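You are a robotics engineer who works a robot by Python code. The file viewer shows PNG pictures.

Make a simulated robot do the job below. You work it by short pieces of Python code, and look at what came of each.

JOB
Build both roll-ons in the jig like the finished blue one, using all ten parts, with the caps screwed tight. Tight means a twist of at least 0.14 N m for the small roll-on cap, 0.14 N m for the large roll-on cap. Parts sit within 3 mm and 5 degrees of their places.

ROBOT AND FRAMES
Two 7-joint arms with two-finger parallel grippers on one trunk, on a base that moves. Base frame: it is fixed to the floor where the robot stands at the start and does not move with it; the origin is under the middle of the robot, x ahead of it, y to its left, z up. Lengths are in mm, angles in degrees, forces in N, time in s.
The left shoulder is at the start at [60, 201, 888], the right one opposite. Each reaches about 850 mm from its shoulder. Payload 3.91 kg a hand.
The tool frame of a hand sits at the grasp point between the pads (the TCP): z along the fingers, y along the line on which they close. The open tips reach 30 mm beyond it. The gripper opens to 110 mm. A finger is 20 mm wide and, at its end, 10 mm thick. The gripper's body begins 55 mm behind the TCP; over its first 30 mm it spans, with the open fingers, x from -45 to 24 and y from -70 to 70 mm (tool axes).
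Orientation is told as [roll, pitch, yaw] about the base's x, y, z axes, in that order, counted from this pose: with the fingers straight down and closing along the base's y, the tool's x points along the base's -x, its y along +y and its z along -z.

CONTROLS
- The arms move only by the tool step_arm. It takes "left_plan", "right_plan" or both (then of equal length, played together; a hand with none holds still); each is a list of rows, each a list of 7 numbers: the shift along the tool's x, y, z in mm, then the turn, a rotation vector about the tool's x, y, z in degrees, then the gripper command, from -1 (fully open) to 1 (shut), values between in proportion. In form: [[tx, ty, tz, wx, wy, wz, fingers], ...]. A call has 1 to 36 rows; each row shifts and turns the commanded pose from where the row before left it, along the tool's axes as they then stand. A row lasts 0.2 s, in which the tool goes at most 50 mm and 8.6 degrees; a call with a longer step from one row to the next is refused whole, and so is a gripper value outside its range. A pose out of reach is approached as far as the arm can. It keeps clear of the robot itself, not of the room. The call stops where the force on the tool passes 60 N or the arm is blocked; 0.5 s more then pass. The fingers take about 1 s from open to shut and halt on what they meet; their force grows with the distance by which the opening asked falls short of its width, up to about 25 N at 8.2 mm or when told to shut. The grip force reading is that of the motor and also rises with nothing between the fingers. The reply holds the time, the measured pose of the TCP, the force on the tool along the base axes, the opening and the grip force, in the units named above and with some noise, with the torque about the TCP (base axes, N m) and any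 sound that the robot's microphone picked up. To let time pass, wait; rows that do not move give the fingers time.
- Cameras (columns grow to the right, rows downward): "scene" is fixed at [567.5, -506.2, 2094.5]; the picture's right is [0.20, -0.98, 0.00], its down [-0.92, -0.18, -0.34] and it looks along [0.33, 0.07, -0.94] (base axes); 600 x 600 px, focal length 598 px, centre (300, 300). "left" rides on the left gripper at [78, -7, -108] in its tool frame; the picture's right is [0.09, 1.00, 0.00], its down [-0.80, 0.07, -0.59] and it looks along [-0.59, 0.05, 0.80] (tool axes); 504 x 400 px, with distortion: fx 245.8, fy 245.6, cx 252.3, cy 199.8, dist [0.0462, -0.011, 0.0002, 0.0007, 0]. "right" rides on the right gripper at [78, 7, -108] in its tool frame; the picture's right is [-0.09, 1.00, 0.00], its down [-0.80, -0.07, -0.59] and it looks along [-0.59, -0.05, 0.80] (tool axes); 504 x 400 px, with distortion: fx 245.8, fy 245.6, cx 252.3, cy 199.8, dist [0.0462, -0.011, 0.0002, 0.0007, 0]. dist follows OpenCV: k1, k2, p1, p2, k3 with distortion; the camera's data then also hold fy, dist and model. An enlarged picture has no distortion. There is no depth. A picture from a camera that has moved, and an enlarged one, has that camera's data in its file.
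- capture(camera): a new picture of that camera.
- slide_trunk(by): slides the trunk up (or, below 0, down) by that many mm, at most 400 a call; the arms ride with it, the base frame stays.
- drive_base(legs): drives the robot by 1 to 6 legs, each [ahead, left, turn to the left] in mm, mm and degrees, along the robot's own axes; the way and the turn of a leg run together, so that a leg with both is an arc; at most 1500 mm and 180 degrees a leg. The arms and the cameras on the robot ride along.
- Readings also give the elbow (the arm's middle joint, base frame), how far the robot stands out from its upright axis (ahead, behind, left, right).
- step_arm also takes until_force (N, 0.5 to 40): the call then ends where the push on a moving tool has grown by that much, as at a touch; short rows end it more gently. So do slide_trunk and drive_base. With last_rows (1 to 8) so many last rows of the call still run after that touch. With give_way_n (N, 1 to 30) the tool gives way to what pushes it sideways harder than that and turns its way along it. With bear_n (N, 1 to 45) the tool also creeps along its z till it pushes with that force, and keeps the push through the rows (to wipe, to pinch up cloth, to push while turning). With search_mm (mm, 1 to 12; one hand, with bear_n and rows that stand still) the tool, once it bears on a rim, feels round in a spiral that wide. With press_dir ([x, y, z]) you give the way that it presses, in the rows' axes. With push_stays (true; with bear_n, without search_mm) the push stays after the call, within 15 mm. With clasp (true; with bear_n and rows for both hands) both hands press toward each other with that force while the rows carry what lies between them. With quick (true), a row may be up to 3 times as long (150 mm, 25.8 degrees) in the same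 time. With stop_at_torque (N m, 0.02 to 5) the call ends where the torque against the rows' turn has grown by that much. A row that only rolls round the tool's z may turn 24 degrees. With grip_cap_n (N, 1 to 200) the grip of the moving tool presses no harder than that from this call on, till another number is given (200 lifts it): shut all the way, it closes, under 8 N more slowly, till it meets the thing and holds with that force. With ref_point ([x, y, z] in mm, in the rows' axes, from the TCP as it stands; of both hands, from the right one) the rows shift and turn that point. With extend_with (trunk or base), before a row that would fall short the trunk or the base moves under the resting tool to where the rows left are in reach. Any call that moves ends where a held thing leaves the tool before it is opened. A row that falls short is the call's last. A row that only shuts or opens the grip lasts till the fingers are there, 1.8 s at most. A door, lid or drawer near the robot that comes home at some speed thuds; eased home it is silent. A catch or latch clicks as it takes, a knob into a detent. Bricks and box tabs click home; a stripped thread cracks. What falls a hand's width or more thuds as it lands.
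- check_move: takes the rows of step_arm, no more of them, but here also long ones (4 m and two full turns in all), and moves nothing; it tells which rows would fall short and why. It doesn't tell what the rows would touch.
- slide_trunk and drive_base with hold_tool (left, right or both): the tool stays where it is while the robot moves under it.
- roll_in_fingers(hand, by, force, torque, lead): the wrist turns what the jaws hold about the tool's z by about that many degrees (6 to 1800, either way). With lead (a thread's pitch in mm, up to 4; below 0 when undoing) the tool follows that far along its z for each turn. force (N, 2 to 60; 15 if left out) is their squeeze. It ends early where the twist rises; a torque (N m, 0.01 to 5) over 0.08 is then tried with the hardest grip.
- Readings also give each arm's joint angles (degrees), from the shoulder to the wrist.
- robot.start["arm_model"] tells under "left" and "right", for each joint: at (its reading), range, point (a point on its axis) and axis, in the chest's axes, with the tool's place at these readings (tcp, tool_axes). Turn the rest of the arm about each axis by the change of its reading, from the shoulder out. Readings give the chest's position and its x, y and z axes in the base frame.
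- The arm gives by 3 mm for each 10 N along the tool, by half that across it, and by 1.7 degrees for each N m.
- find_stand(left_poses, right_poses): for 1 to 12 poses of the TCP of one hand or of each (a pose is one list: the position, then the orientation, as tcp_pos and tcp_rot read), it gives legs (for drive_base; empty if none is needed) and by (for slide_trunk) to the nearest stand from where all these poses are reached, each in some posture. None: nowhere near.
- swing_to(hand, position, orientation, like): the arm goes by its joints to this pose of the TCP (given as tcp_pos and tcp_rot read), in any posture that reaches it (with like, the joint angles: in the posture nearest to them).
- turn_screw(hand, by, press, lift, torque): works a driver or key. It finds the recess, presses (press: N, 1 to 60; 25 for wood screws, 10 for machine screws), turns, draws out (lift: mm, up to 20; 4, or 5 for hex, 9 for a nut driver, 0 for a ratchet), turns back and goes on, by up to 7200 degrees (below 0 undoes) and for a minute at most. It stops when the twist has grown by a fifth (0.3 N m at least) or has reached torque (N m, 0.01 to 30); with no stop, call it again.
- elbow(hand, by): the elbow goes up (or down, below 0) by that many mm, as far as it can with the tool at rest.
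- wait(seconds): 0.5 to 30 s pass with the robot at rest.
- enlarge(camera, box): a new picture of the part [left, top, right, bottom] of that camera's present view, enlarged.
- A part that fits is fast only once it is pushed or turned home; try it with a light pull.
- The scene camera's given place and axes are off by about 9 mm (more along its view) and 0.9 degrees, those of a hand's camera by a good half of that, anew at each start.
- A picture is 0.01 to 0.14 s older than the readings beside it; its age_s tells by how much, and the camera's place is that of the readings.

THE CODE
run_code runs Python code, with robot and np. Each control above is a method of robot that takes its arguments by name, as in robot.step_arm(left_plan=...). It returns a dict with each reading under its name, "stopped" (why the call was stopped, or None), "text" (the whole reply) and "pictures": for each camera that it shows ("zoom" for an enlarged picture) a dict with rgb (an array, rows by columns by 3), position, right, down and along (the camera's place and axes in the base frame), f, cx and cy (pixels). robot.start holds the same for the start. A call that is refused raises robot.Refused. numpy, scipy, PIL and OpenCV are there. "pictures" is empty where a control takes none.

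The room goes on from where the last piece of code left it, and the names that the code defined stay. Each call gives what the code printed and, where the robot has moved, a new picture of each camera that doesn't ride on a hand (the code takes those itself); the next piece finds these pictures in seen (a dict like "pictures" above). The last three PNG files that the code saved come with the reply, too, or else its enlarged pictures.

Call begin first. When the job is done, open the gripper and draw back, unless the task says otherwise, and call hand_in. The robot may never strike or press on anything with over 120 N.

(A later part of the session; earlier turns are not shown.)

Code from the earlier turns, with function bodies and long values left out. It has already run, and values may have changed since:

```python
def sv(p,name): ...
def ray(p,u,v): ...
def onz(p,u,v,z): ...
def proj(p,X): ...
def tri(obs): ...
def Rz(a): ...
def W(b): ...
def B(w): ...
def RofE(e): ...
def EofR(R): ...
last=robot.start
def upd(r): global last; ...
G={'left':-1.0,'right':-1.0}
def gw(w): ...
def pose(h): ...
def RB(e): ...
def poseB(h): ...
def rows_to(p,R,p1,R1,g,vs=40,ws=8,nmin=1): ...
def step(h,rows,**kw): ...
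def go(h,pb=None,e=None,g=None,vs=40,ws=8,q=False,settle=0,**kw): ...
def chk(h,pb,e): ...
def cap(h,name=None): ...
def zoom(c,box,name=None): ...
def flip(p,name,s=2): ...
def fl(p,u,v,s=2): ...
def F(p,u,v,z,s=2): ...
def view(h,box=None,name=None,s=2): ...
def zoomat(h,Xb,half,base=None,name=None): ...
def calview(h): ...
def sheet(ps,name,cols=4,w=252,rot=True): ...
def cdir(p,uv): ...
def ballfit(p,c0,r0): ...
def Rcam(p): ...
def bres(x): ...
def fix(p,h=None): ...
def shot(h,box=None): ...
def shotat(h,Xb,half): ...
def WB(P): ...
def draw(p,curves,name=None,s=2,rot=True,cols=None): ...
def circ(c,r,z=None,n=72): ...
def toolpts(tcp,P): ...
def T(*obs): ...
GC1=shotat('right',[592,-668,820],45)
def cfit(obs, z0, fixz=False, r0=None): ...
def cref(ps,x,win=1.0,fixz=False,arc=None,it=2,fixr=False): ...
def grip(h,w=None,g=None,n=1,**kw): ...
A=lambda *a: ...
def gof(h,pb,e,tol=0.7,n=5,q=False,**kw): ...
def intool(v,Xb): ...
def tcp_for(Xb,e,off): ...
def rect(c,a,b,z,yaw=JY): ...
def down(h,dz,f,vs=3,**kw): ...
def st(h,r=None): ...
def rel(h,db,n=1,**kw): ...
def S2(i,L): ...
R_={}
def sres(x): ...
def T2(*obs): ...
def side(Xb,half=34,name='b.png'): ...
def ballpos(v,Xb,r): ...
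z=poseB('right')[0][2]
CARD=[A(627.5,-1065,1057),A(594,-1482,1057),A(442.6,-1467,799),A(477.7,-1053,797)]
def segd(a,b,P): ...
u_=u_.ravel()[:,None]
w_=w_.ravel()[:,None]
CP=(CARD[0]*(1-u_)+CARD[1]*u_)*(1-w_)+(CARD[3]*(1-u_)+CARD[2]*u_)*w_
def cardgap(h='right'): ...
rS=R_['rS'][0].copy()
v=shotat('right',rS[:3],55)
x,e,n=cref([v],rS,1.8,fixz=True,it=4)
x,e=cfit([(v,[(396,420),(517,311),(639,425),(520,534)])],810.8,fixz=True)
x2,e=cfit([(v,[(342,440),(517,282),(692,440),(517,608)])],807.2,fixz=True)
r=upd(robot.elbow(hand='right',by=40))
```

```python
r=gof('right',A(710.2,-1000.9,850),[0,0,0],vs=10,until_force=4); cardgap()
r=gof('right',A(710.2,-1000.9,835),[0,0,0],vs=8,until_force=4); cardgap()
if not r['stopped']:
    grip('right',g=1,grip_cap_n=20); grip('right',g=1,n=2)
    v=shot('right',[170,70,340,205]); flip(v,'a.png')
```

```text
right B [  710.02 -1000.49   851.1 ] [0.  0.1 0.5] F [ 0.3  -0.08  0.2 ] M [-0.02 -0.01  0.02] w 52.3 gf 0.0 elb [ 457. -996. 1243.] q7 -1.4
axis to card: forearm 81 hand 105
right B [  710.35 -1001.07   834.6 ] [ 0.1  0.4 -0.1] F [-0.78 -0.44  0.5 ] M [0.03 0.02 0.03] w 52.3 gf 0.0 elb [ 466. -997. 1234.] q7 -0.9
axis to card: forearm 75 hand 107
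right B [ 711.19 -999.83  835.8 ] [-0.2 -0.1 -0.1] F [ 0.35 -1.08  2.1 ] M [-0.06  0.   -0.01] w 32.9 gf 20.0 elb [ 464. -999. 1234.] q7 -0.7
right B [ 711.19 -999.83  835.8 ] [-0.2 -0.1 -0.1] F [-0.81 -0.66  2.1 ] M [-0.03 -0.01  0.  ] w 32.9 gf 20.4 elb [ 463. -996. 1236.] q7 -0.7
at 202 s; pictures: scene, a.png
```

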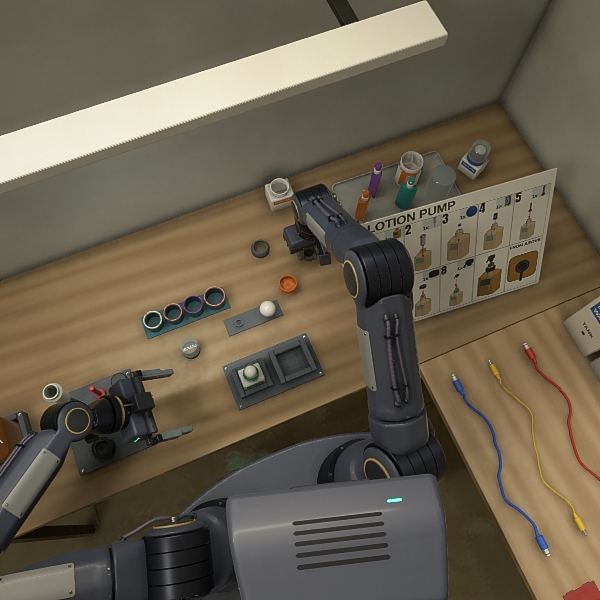

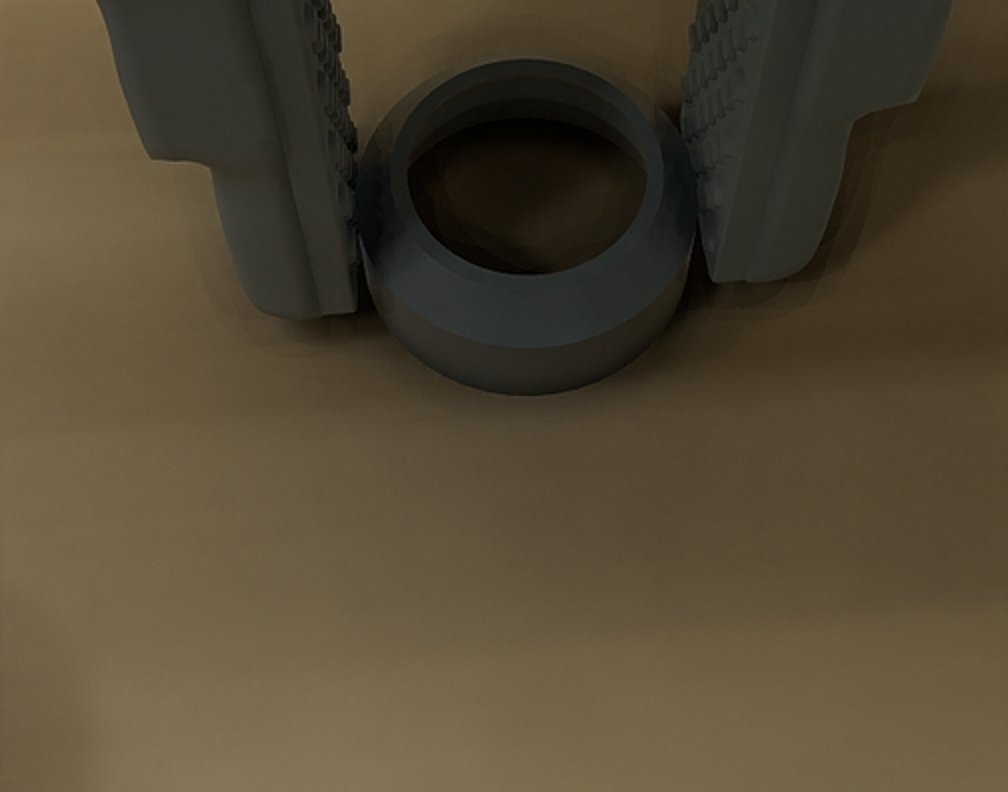

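```python
go('right',A(711,-995,890),[0,0,0],vs=20,q=True)
go('right',A(620,-880,955),[0,0,0],q=True)
go('right',A(481.5,-770,950),[0,0,0],q=True)
gof('right',A(481.3,-770,932),[0,0,0],vs=10)
vl=side([483,-771,878])
v=shot('right',[170,70,340,205]); flip(v,'a.png')
```

```text
right B [ 482.09 -769.91  932.7 ] [ 0.2 -0.1 -0. ] F [-0.39 -0.22 -0.3 ] M [-0.    0.01 -0.03] w 32.9 gf 20.2 elb [ 309. -921. 1354.] q7 41.4
at 210 s; pictures: scene, b.png, a.png
```

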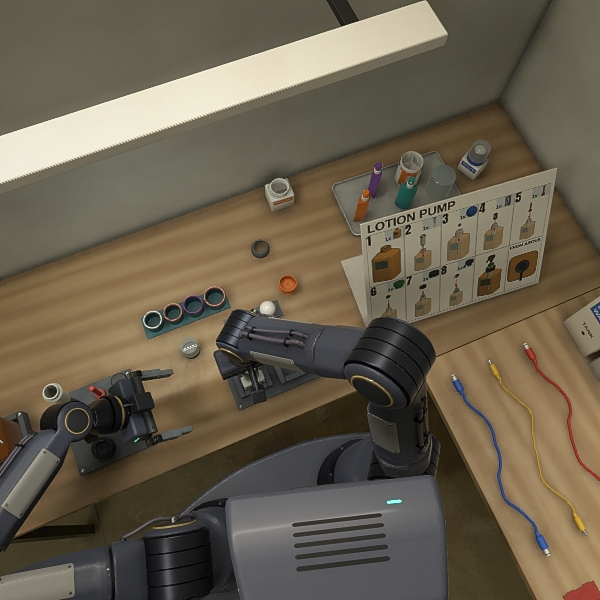

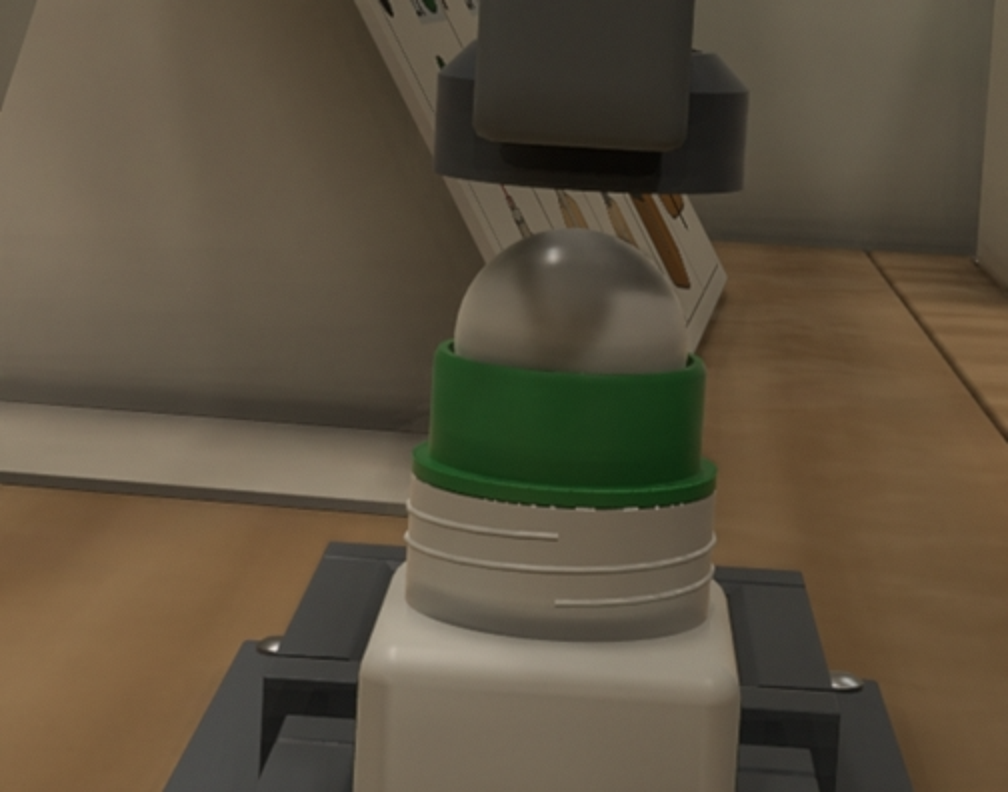

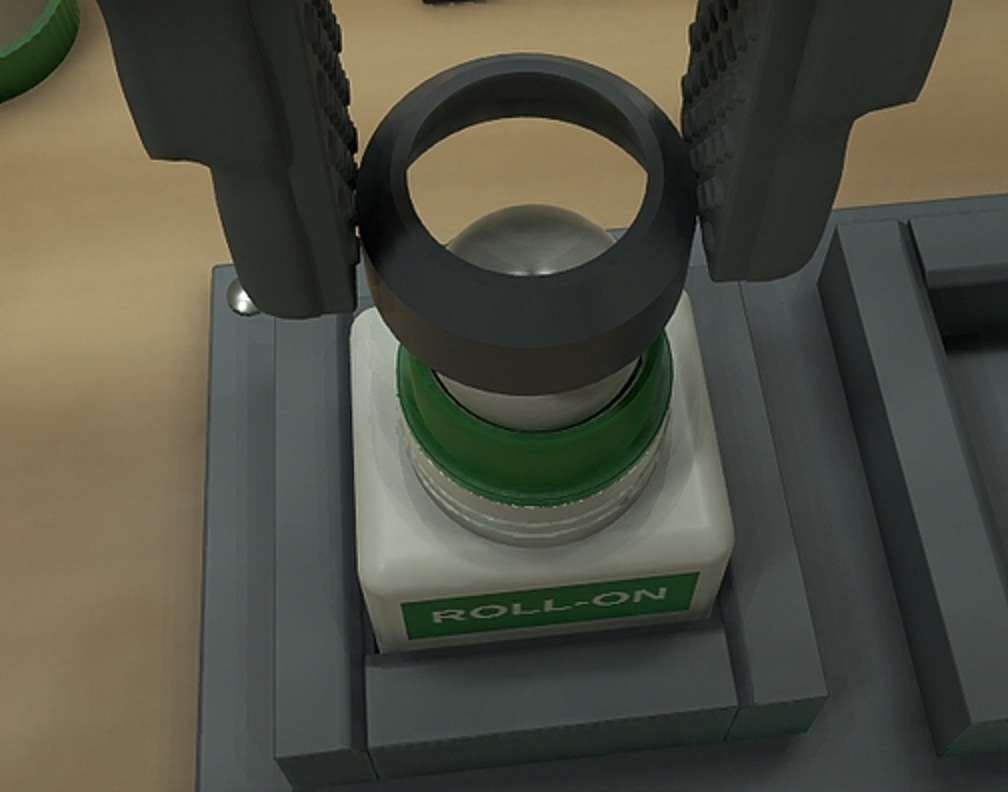

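```python
gof('right',A(483.3,-769.9,916),[0,0,0],vs=4,tol=.5,until_force=4)
vl=side([483,-771,878])
v=shot('right',[170,70,340,205]); flip(v,'a.png')
```

```text
right B [ 482.95 -769.89  915.7 ] [-0.2 -0.4  0. ] F [ 1.06  0.85 -0.4 ] M [ 0.02 -0.03 -0.02] w 32.9 gf 20.2 elb [ 322. -909. 1350.] q7 41.6
at 214 s; pictures: scene, b.png, a.png
```

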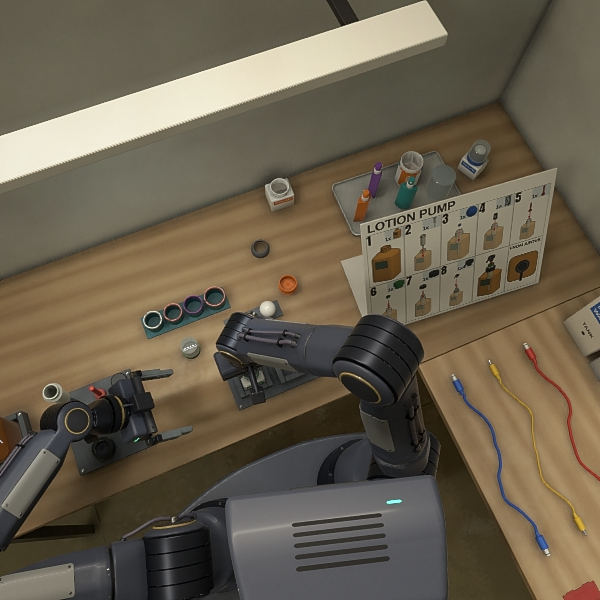

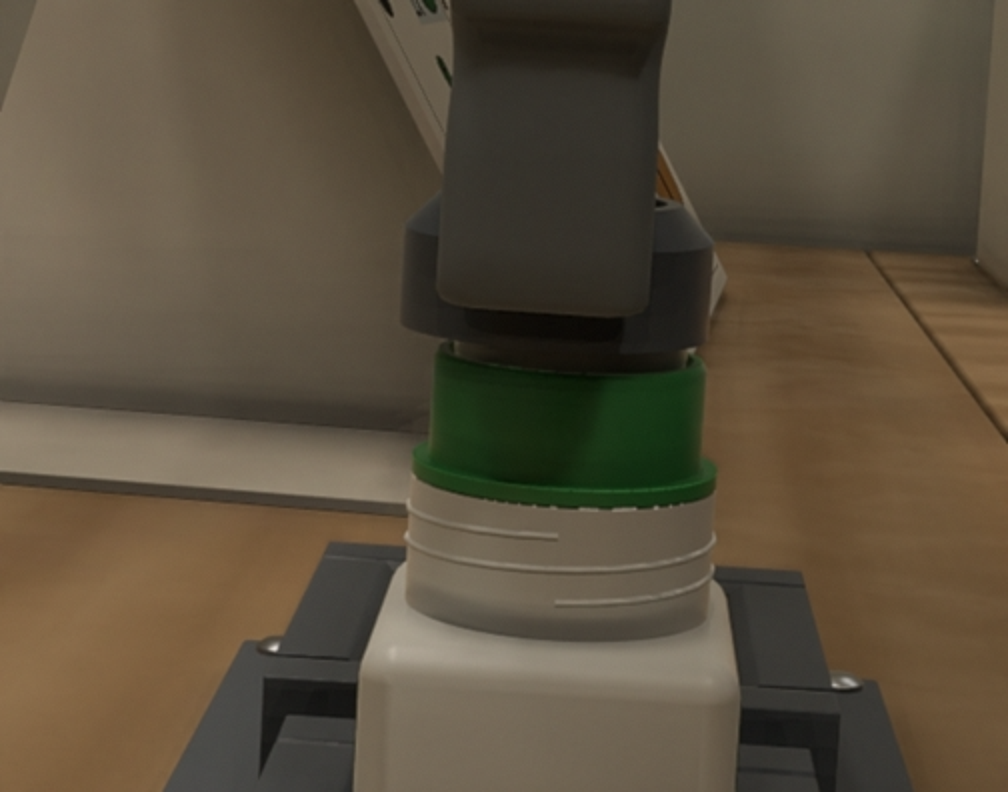

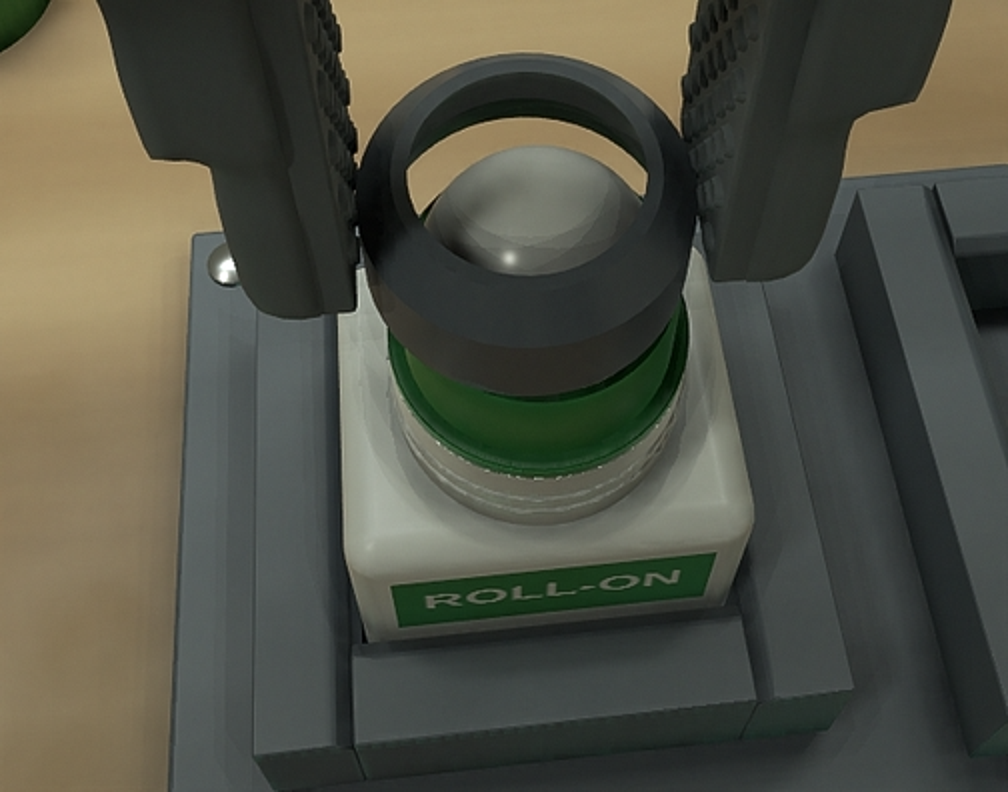

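```python
rel('right',[-1.2,-0.6,0])
vl=side([483,-771,878])
v=shot('right',[170,70,340,205]); flip(v,'a.png')
```

```text
right B [ 482.46 -769.55  916.2 ] [-0.2 -0.4  0. ] F [-0.06 -0.08  0.9 ] M [-0.01  0.01  0.  ] w 32.9 gf 19.7 elb [ 318. -911. 1351.] q7 41.8
at 215 s; pictures: scene, b.png, a.png
```

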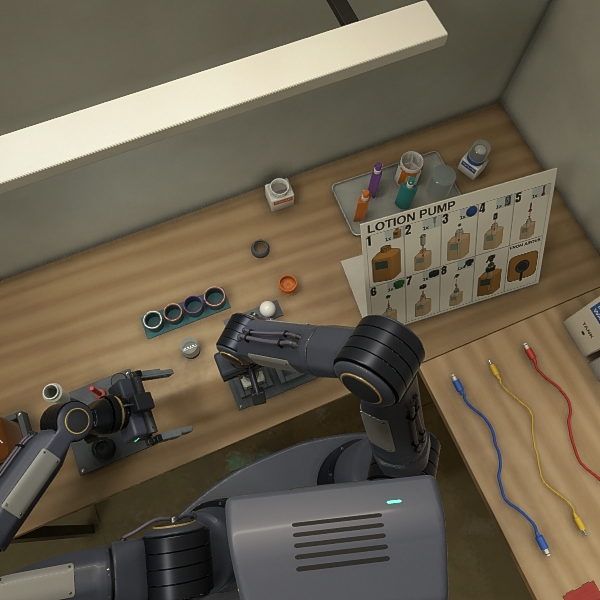

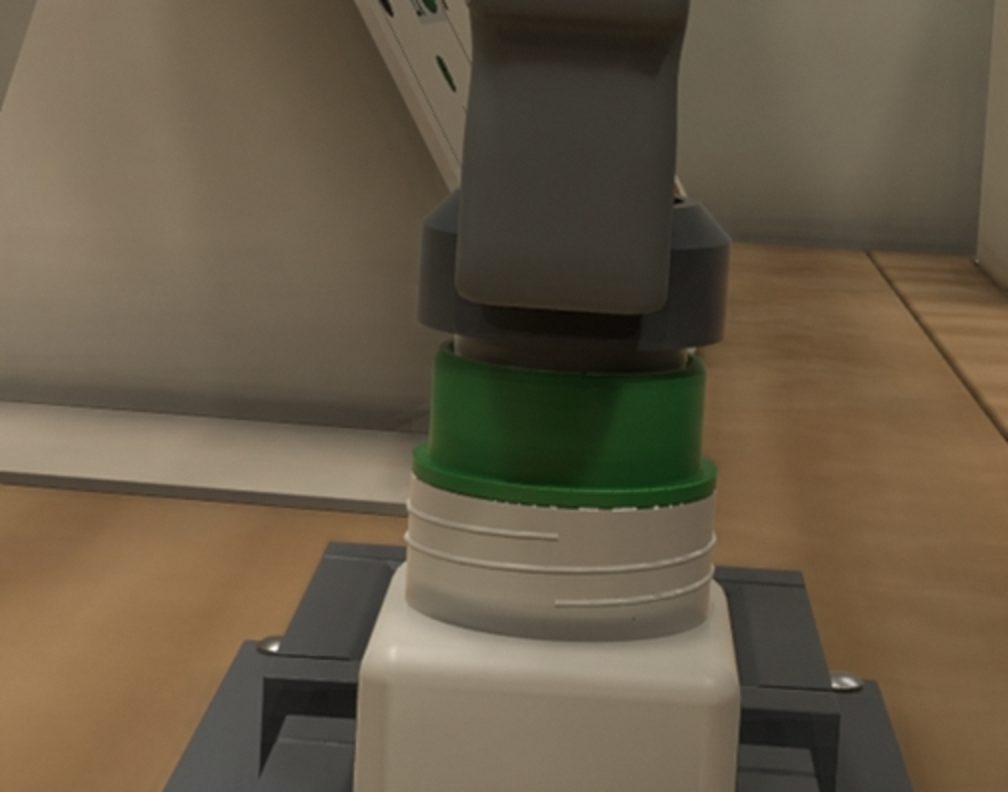

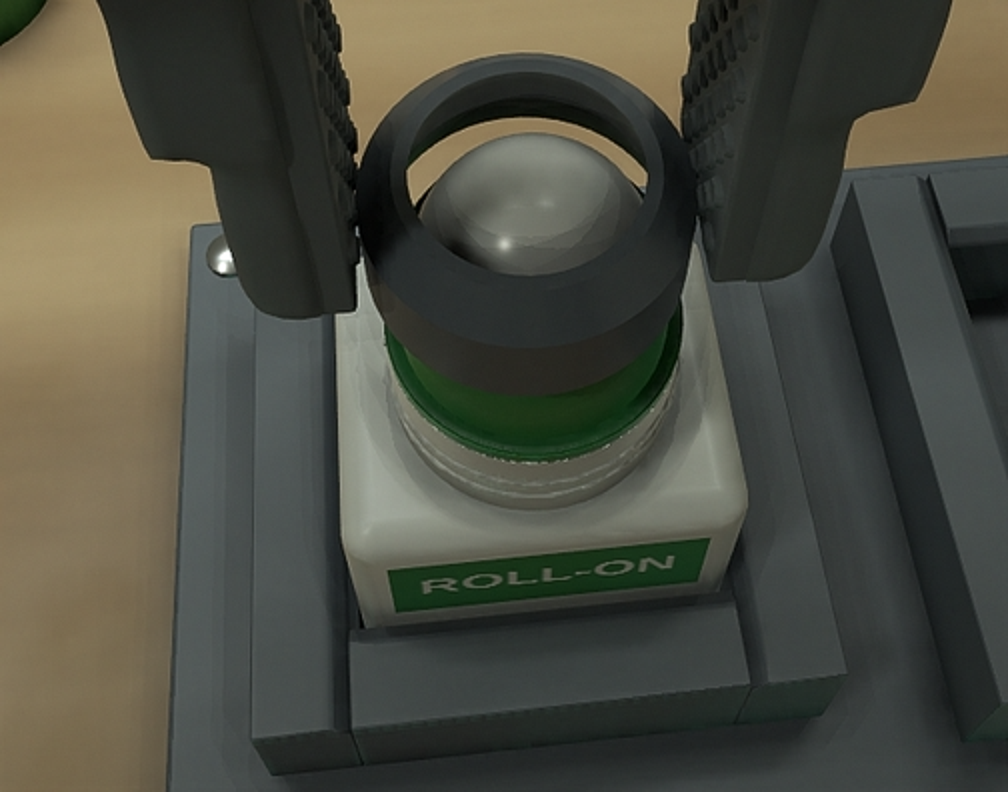

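```python
r=down('right',14,8,vs=1)
vl=side([483,-771,878])
```

```text
right B [ 482.12 -769.69  906.2 ] [-0.2 -0.4  0. ] F [ 0.6  -1.61  2.2 ] M [-0.01 -0.04  0.01] w 32.9 gf 19.8 elb [ 324. -903. 1346.] q7 41.9
   >> ['heard: snap', "stopped in row 14 (right hand): the force on the tool changed by as much as was asked; the commanded pose now lies on the row's line, as far along as the tool got"]
at 218 s; pictures: scene, b.png
```

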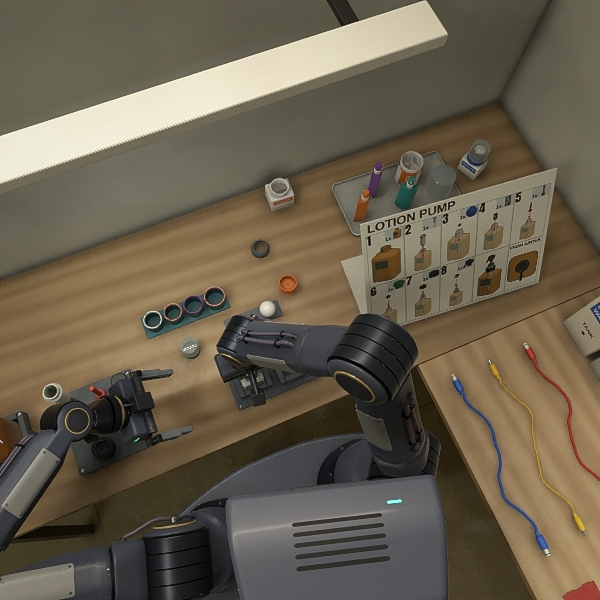

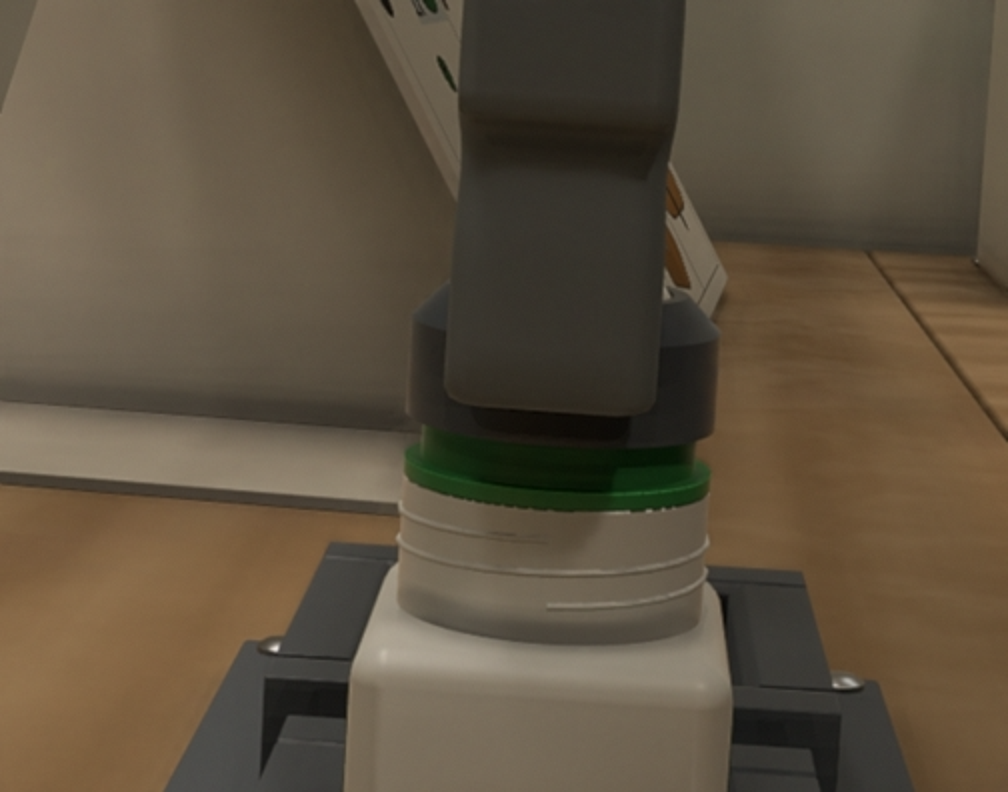

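```python
rel('right',[0,0,-4.5],n=4)
vl=side([483,-771,878],name='a.png')
rel('right',[0,0,8.5],n=4)
vl=side([483,-771,878],name='b.png')
r=down('right',8,5,vs=1)
grip('right',52)
go('right',A(483,-770,960),[0,0,0],vs=20,settle=1)
vl=side([483,-771,878],name='c.png')
```

```text
right B [ 482.12 -769.69  905.9 ] [-0.4 -0.4 -0.1] F [ 0.37 -3.39 13.4 ] M [-0.09 -0.01 -0.02] w 32.9 gf 20.3 elb [ 323. -907. 1345.] q7 41.8
right B [ 482.8  -767.61  911.2 ] [-0.4 -0.3 -0.1] F [-0.73 -1.08 -0.2 ] M [-0.13  0.03 -0.01] w 32.9 gf 19.8 elb [ 320. -907. 1349.] q7 41.9
right B [ 482.99 -768.94  907.4 ] [-0.3 -0.4 -0. ] F [-1.08 -0.35  1.  ] M [-0.03  0.03  0.01] w 32.9 gf 19.7 elb [ 319. -905. 1346.] q7 41.8
   >> ["stopped in row 7 (right hand): the force on the tool changed by as much as was asked; the commanded pose now lies on the row's line, as far along as the tool got"]
right B [ 481.79 -768.74  905.6 ] [-0.4 -0.2  0. ] F [-0.41  0.28  0.  ] M [-0.    0.01  0.02] w 51.9 gf 0.2 elb [ 324. -903. 1343.] q7 41.8
right B [ 482.94 -771.69  960.9 ] [ 0.3  0.1 -0. ] F [-0.14 -0.03  0.2 ] M [ 0.02 -0.03  0.03] w 51.9 gf 0.1 elb [ 296. -936. 1362.] q7 41.1
at 224 s; pictures: scene, a.png, b.png, c.png
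```

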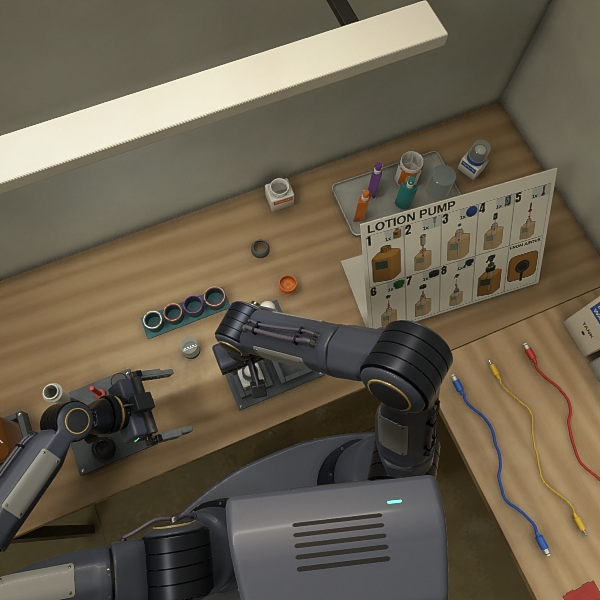

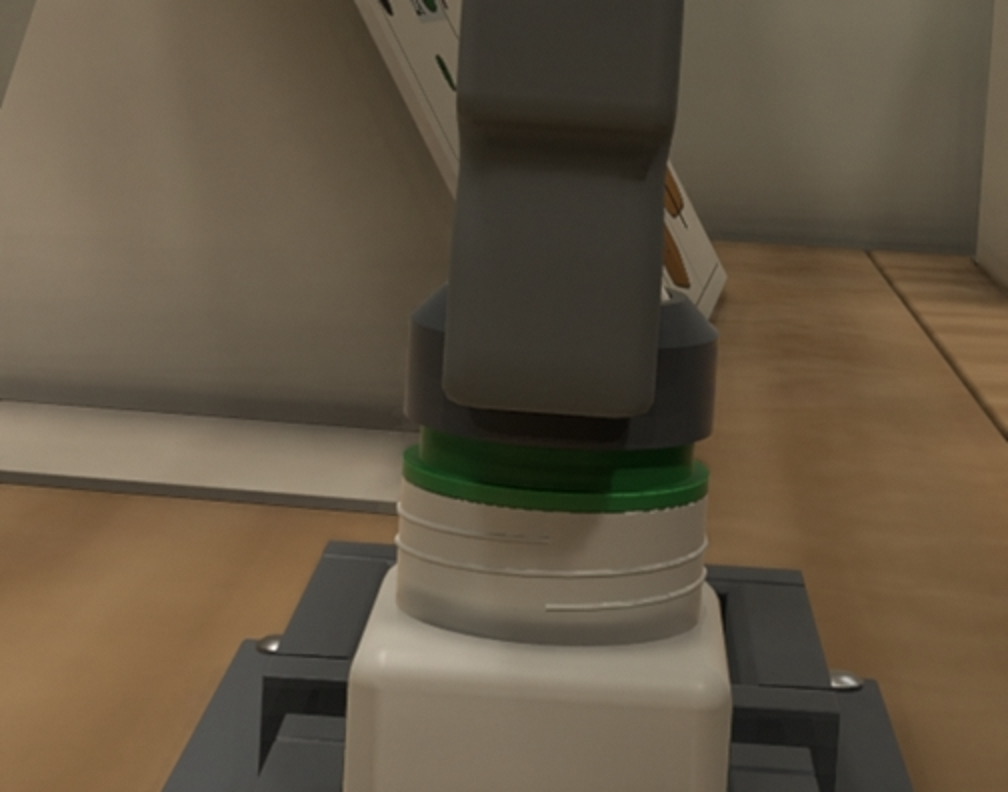

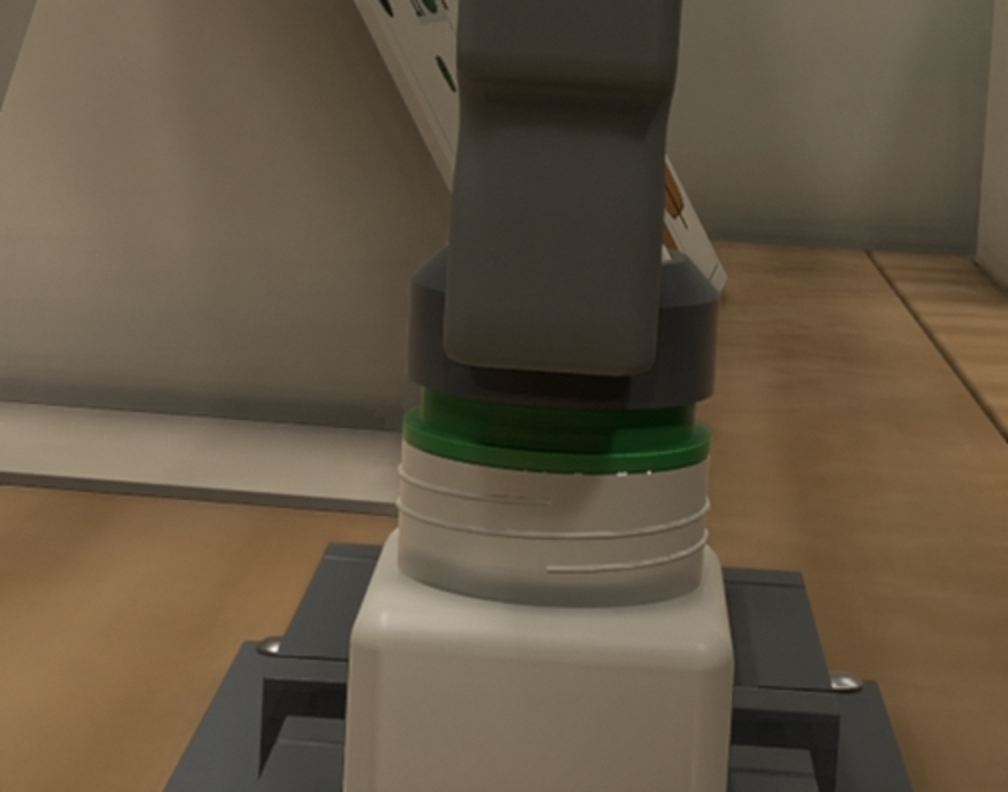

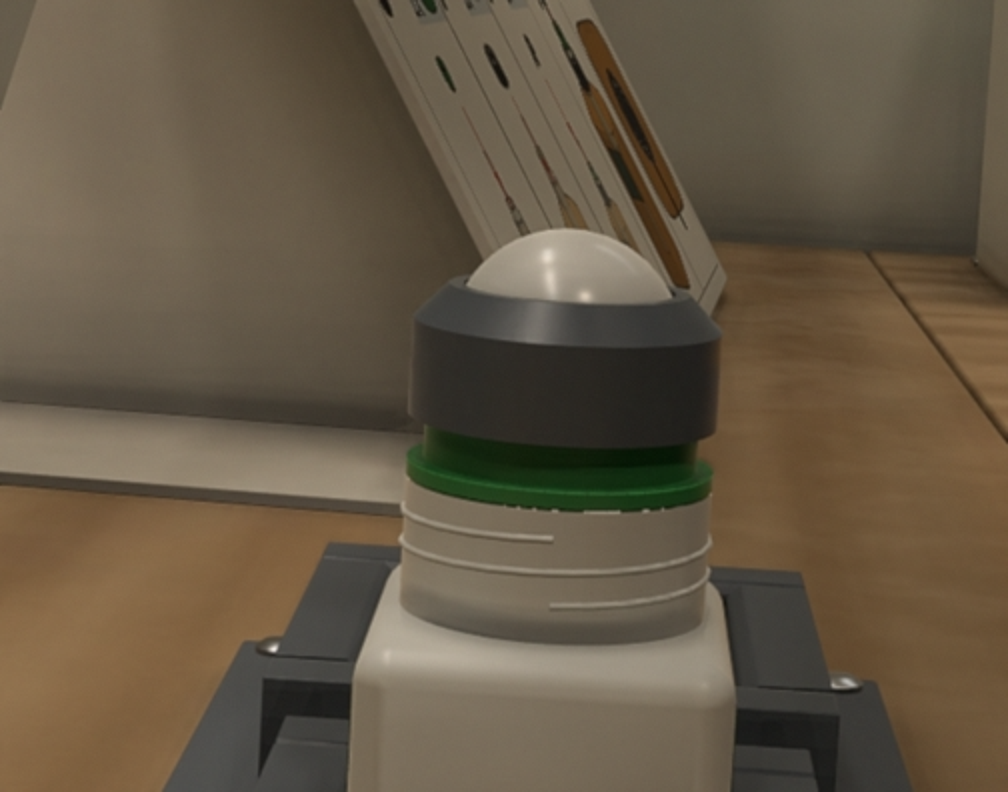

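```python
x,e=cfit([(GC1,[(364,425),(490,332),(646,455),(520,551)])],807,fixz=True); print('band top',x,e)
x,e=cfit([(GC1,[(388,285),(520,181),(692,310),(560,409)])],840,fixz=True); print('top',x,e)
go('left',A(450,-520,1010),[0,-48,-90],vs=25,q=True)
go('right',A(560,-720,960),[0,0,0],q=True)
gof('right',A(590,-667,900),[0,0,0],g=gw(60))
v=shotat('right',[592,-668,820],65); flip(v,'a.png'); GC2=v
```

```text
band top [ 594.98 -670.36  807.     19.23] 0.02
top [ 592.37 -669.51  840.     18.98] 0.19
right B [ 590.34 -667.18  900.5 ] [ 0.2 -0.2 -0. ] F [-1.05  0.23 -0.4 ] M [0.02 0.02 0.03] w 59.9 gf 0.1 elb [ 391. -832. 1286.] q7 39.7
at 228 s; pictures: scene, a.png
```

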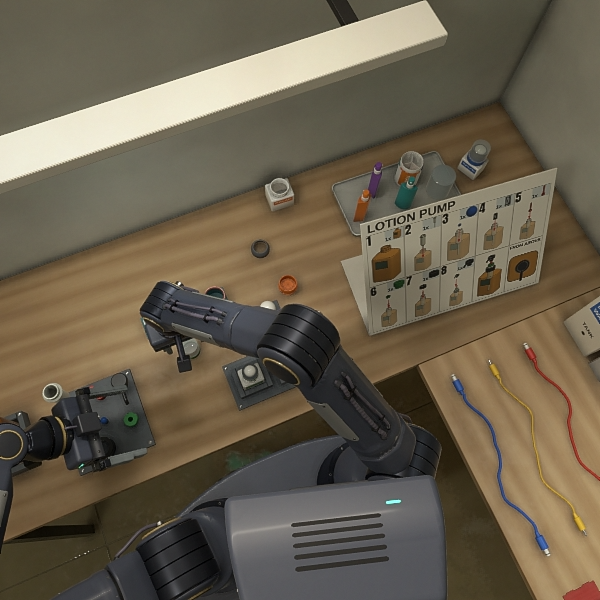

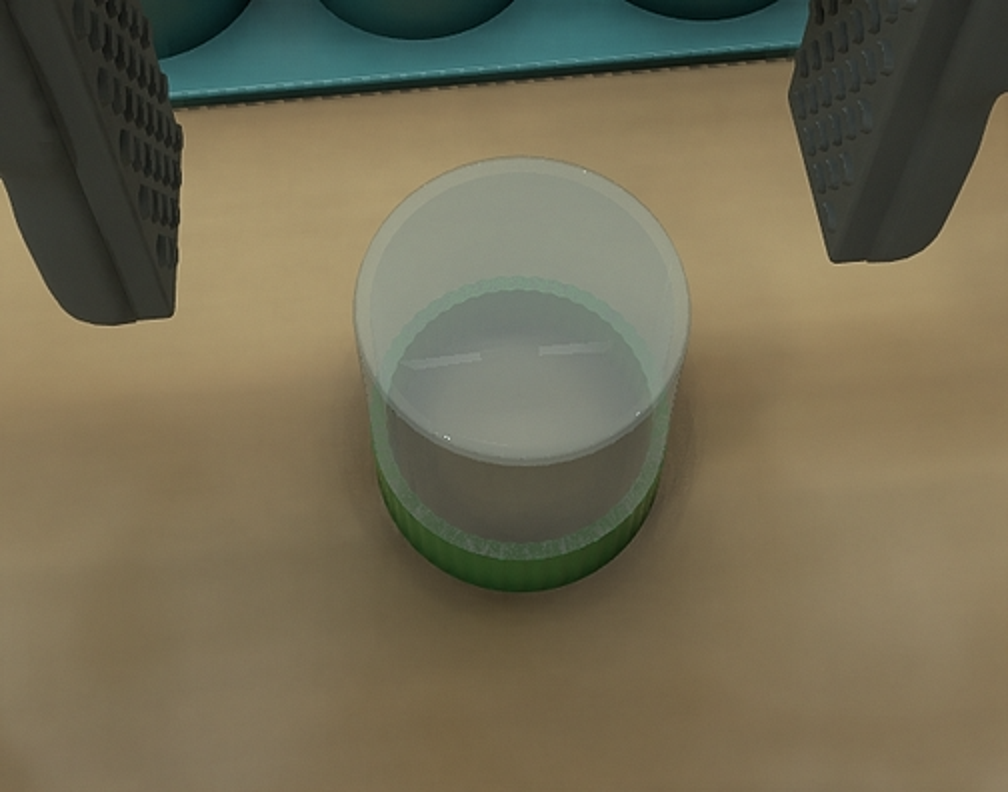

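```python
x,e=cfit([(GC1,[(388,285),(520,181),(692,310),(560,409)]),(GC2,[(354,310),(520,155),(692,310),(525,466)])],838); print('top',x,e)
xb,e=cfit([(GC2,[(371,415),(518,277),(670,410),(521,560)])],807,fixz=True); print('band',xb,e)
for z in (834,836,838,840): print(cfit([(GC2,[(354,310),(520,155),(692,310),(525,466)])],z,fixz=True))
r=gof('right',A(xb[0]-0.8,xb[1]+1.8,846),[0,0,0],vs=12,until_force=4)
if not r['stopped']:
    grip('right',g=1,grip_cap_n=200); grip('right',g=1,n=2)
    v=shot('right',[150,70,360,235]); flip(v,'a.png')
```

```text
top [ 597.16 -671.14  834.74   19.62] 0.53
band [ 595.93 -670.7   807.     19.38] 0.04
(array([ 597.74, -670.99,  834.  ,   19.85]), 0.18)
(array([ 596.7 , -670.87,  836.  ,   19.6 ]), 0.18)
(array([ 595.67, -670.75,  838.  ,   19.35]), 0.17)
(array([ 594.63, -670.63,  840.  ,   19.1 ]), 0.17)
right B [ 594.82 -670.2   846.8 ] [-0.1  0.  -0.1] F [-0.14  0.33  0.3 ] M [0.03 0.01 0.02] w 59.9 gf 0.0 elb [ 413. -817. 1260.] q7 39.1
right B [ 594.36 -668.92  846.3 ] [-0.2  0.2 -0.1] F [-0.08  0.06 -0.3 ] M [ 0.02 -0.    0.  ] w 37.6 gf 25.2 elb [ 412. -814. 1258.] q7 39.2
right B [ 594.36 -668.92  846.3 ] [-0.2  0.2 -0.1] F [ 0.78 -0.28 -0.3 ] M [0.   0.   0.01] w 37.6 gf 25.1 elb [ 412. -814. 1258.] q7 39.2
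at 236 s; pictures: scene, a.png
```

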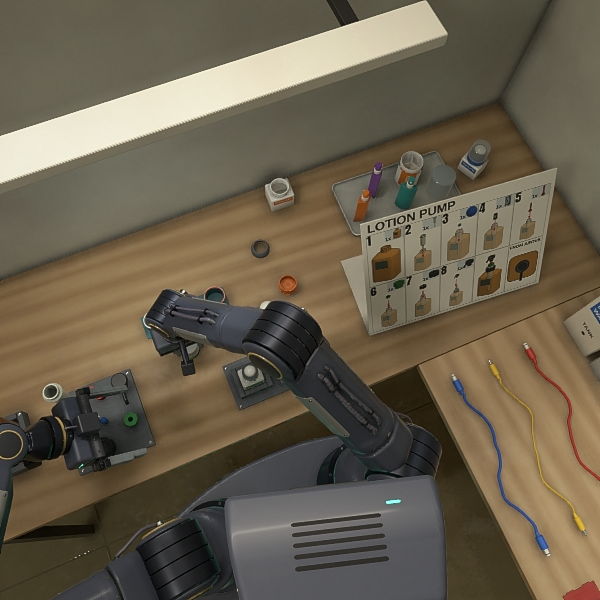

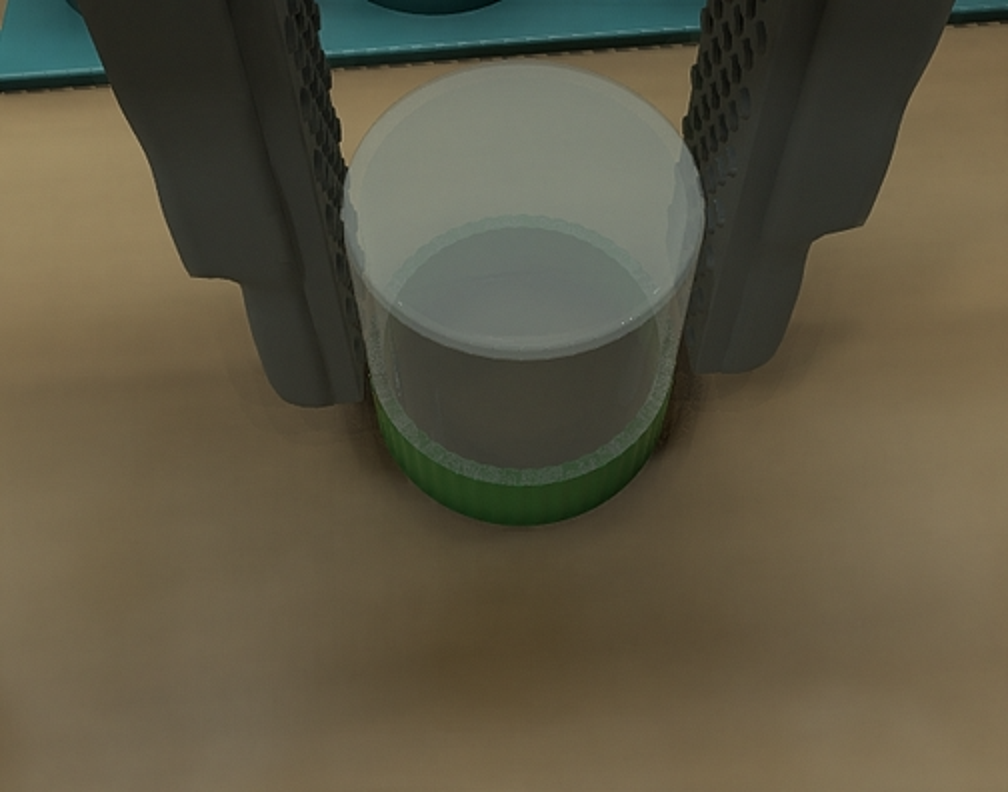

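```python
go('right',A(594,-669,960),[0,0,0],vs=25,q=True)
gof('right',A(482,-770,955),[0,0,0],vs=25)
go('left',A(476,-590,915),[0,-48,-90],vs=20,settle=1,until_force=8)
def roll(h,a,step_=20,**kw):
    n=int(np.ceil(abs(a)/step_)); r=step(h,[[0,0,0,0,0,a/n,G[h]]]*n+([[0,0,0,0,0,0,G[h]]]*2 if not kw else []),**kw); st(h,r); return r
E=[]
b=shot('left'); u,vv=proj(b,W([483,-771,895]))[0]; BOX=[round(u-43),round(vv-34),round(u+43),round(vv+34)]
roll('right',90); E.append(shot('left',BOX))
for i in range(3):
    roll('right',-90); E.append(shot('left',BOX))
sheet(E,'a.png',2,504)
```

```text
right B [ 483.9  -768.84  955.7 ] [-0.4 -0.2  0.1] F [-0.14 -0.39 -0.3 ] M [-0.03  0.01 -0.02] w 37.6 gf 24.8 elb [ 300. -933. 1357.] q7 42.5
left B [ 476.07 -591.79  914.7 ] [  0.2 -47.9 -89.8] F [-0.97  0.17  0.4 ] M [-0.01  0.03  0.01] w 110.1 gf 0.1 elb [ 260. -232. 1151.] q7 -72.7
right B [ 481.73 -770.27  955.  ] [  0.   -0.5 -90.2] F [-0.41  0.64 -0.2 ] M [ 0.    0.   -0.01] w 37.6 gf 24.4 elb [ 268. -878. 1362.] q7 117.3
right B [ 482.15 -770.19  954.7 ] [-0.3  0.   0. ] F [-0.08  0.42 -0.8 ] M [ 0.02 -0.01  0.03] w 37.6 gf 25.1 elb [ 300. -931. 1359.] q7 42.1
right B [ 482.1  -769.19  956.8 ] [-0.1  0.4 90.1] F [-0.47 -0.52  0.  ] M [-0.02  0.01  0.02] w 37.6 gf 25.0 elb [ 327. -971. 1349.] q7 -36.8
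right B [ 480.9  -770.43  955.5 ] [   0.4   -0.2 -179.9] F [ 0.03  0.58 -0.2 ] M [0.01 0.03 0.02] w 37.6 gf 24.8 elb [  355. -1001.  1330.] q7 -118.4
at 254 s; pictures: scene, a.png
```

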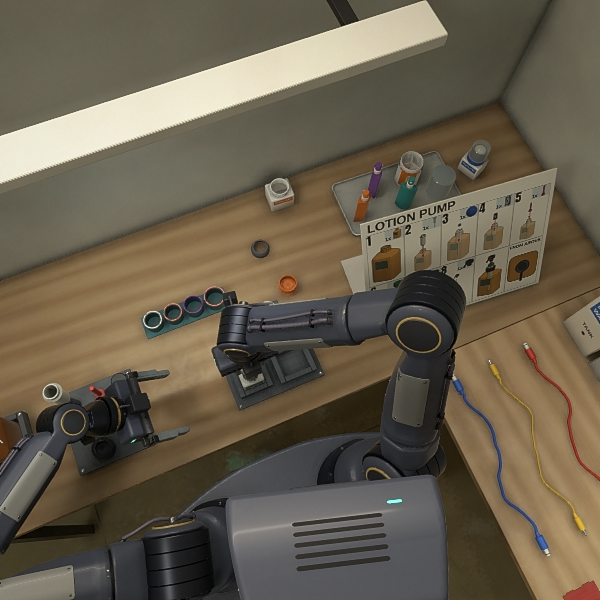

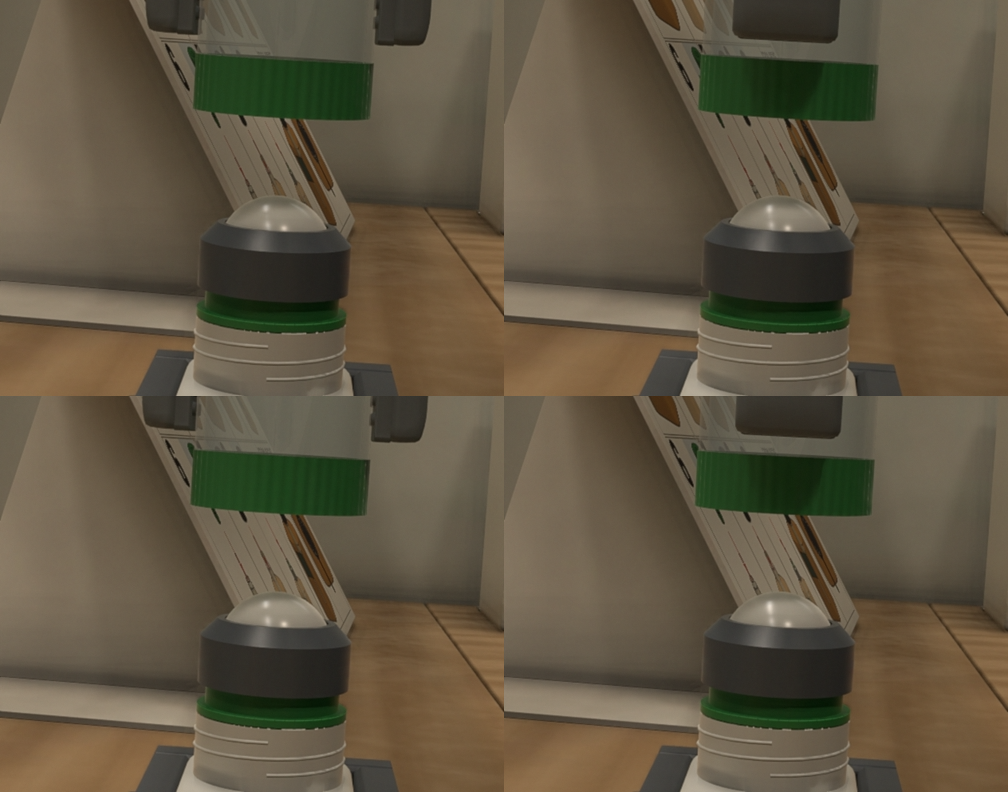

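```python
rel('right',[0,0,-26],n=6)
vl=side([483,-771,878])
v=shot('right',[150,60,360,225]); flip(v,'a.png')
```

```text
right B [ 482.04 -769.27  930.4 ] [  0.3  -0.2 179.9] F [-0.2  -0.47  0.9 ] M [ 0.01 -0.02  0.02] w 37.6 gf 25.3 elb [ 373. -993. 1323.] q7 -116.2
at 256 s; pictures: scene, b.png, a.png
```

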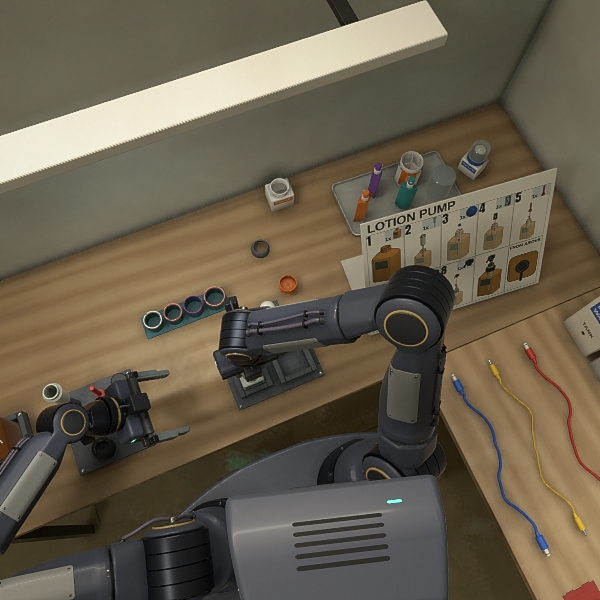

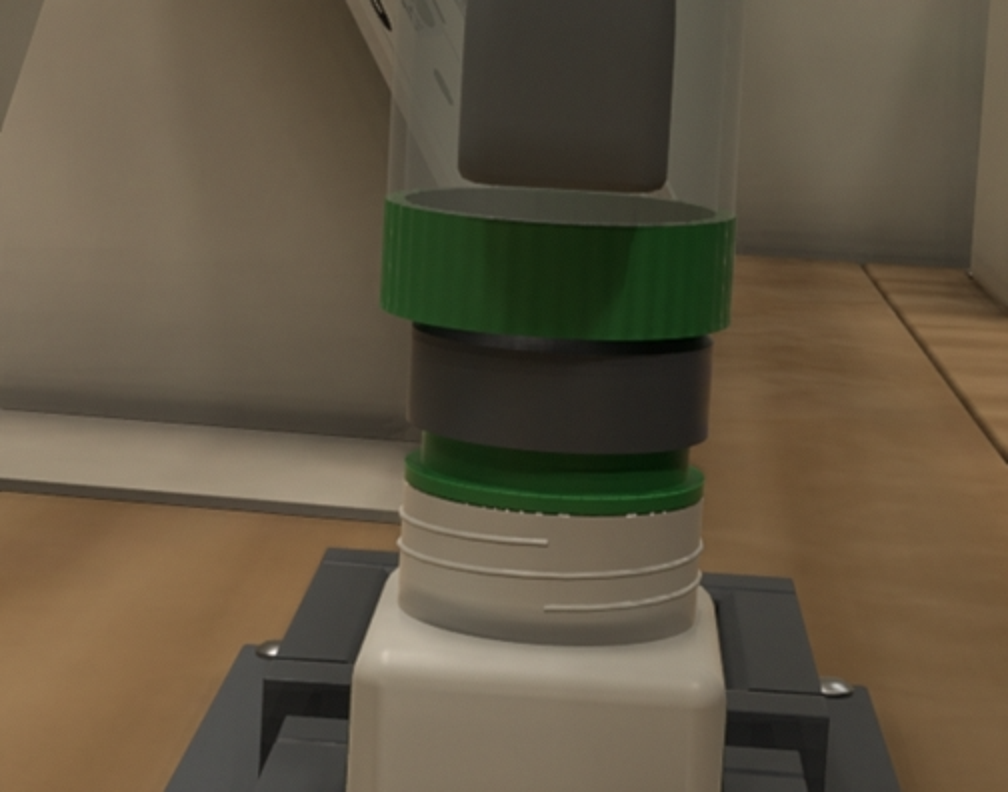

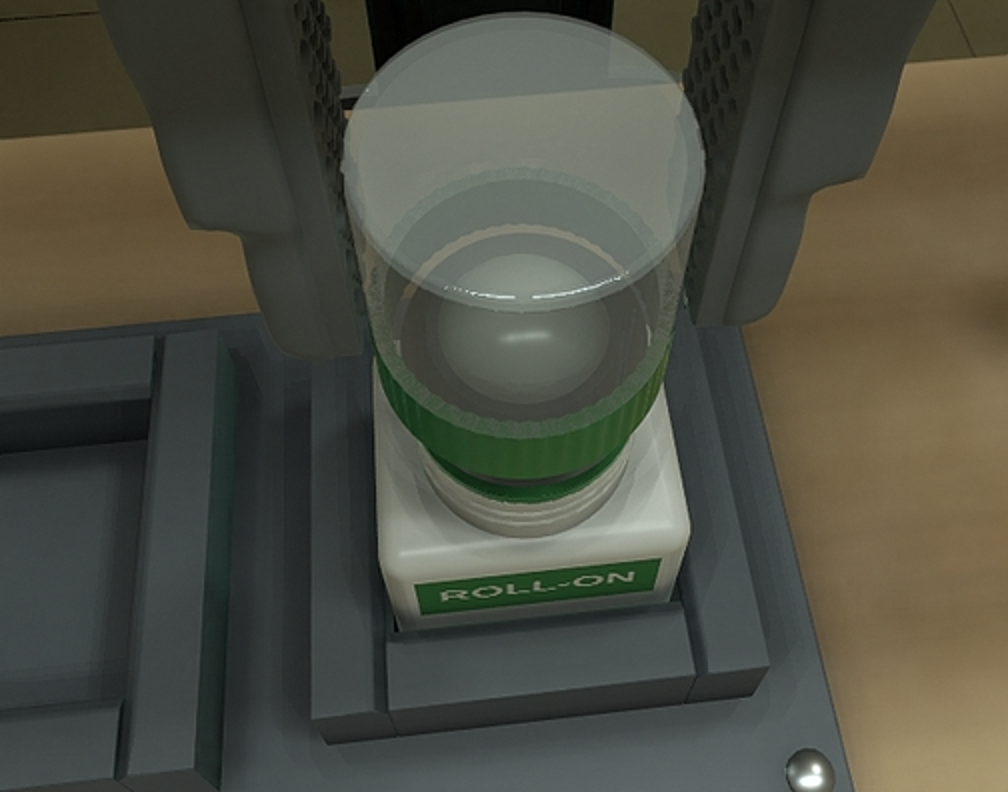

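```python
rel('right',[-0.5,0,0])
r=down('right',36,5,vs=1.5)
vl=side([483,-771,868])
```

```text
right B [ 482.04 -769.27  930.4 ] [  0.3  -0.2 179.9] F [ 0.25 -0.17 -0.4 ] M [ 0.01 -0.02  0.02] w 37.6 gf 24.2 elb [ 373. -993. 1323.] q7 -116.2
right B [ 483.42 -770.44  926.6 ] [  0.3  -0.2 179.9] F [-0.3   0.81  1.7 ] M [-0.01 -0.01 -0.02] w 37.6 gf 24.6 elb [ 374. -994. 1324.] q7 -116.1
   >> ["stopped in row 6 (right hand): the force on the tool changed by as much as was asked; the commanded pose now lies on the row's line, as far along as the tool got"]
at 259 s; pictures: scene, b.png
```

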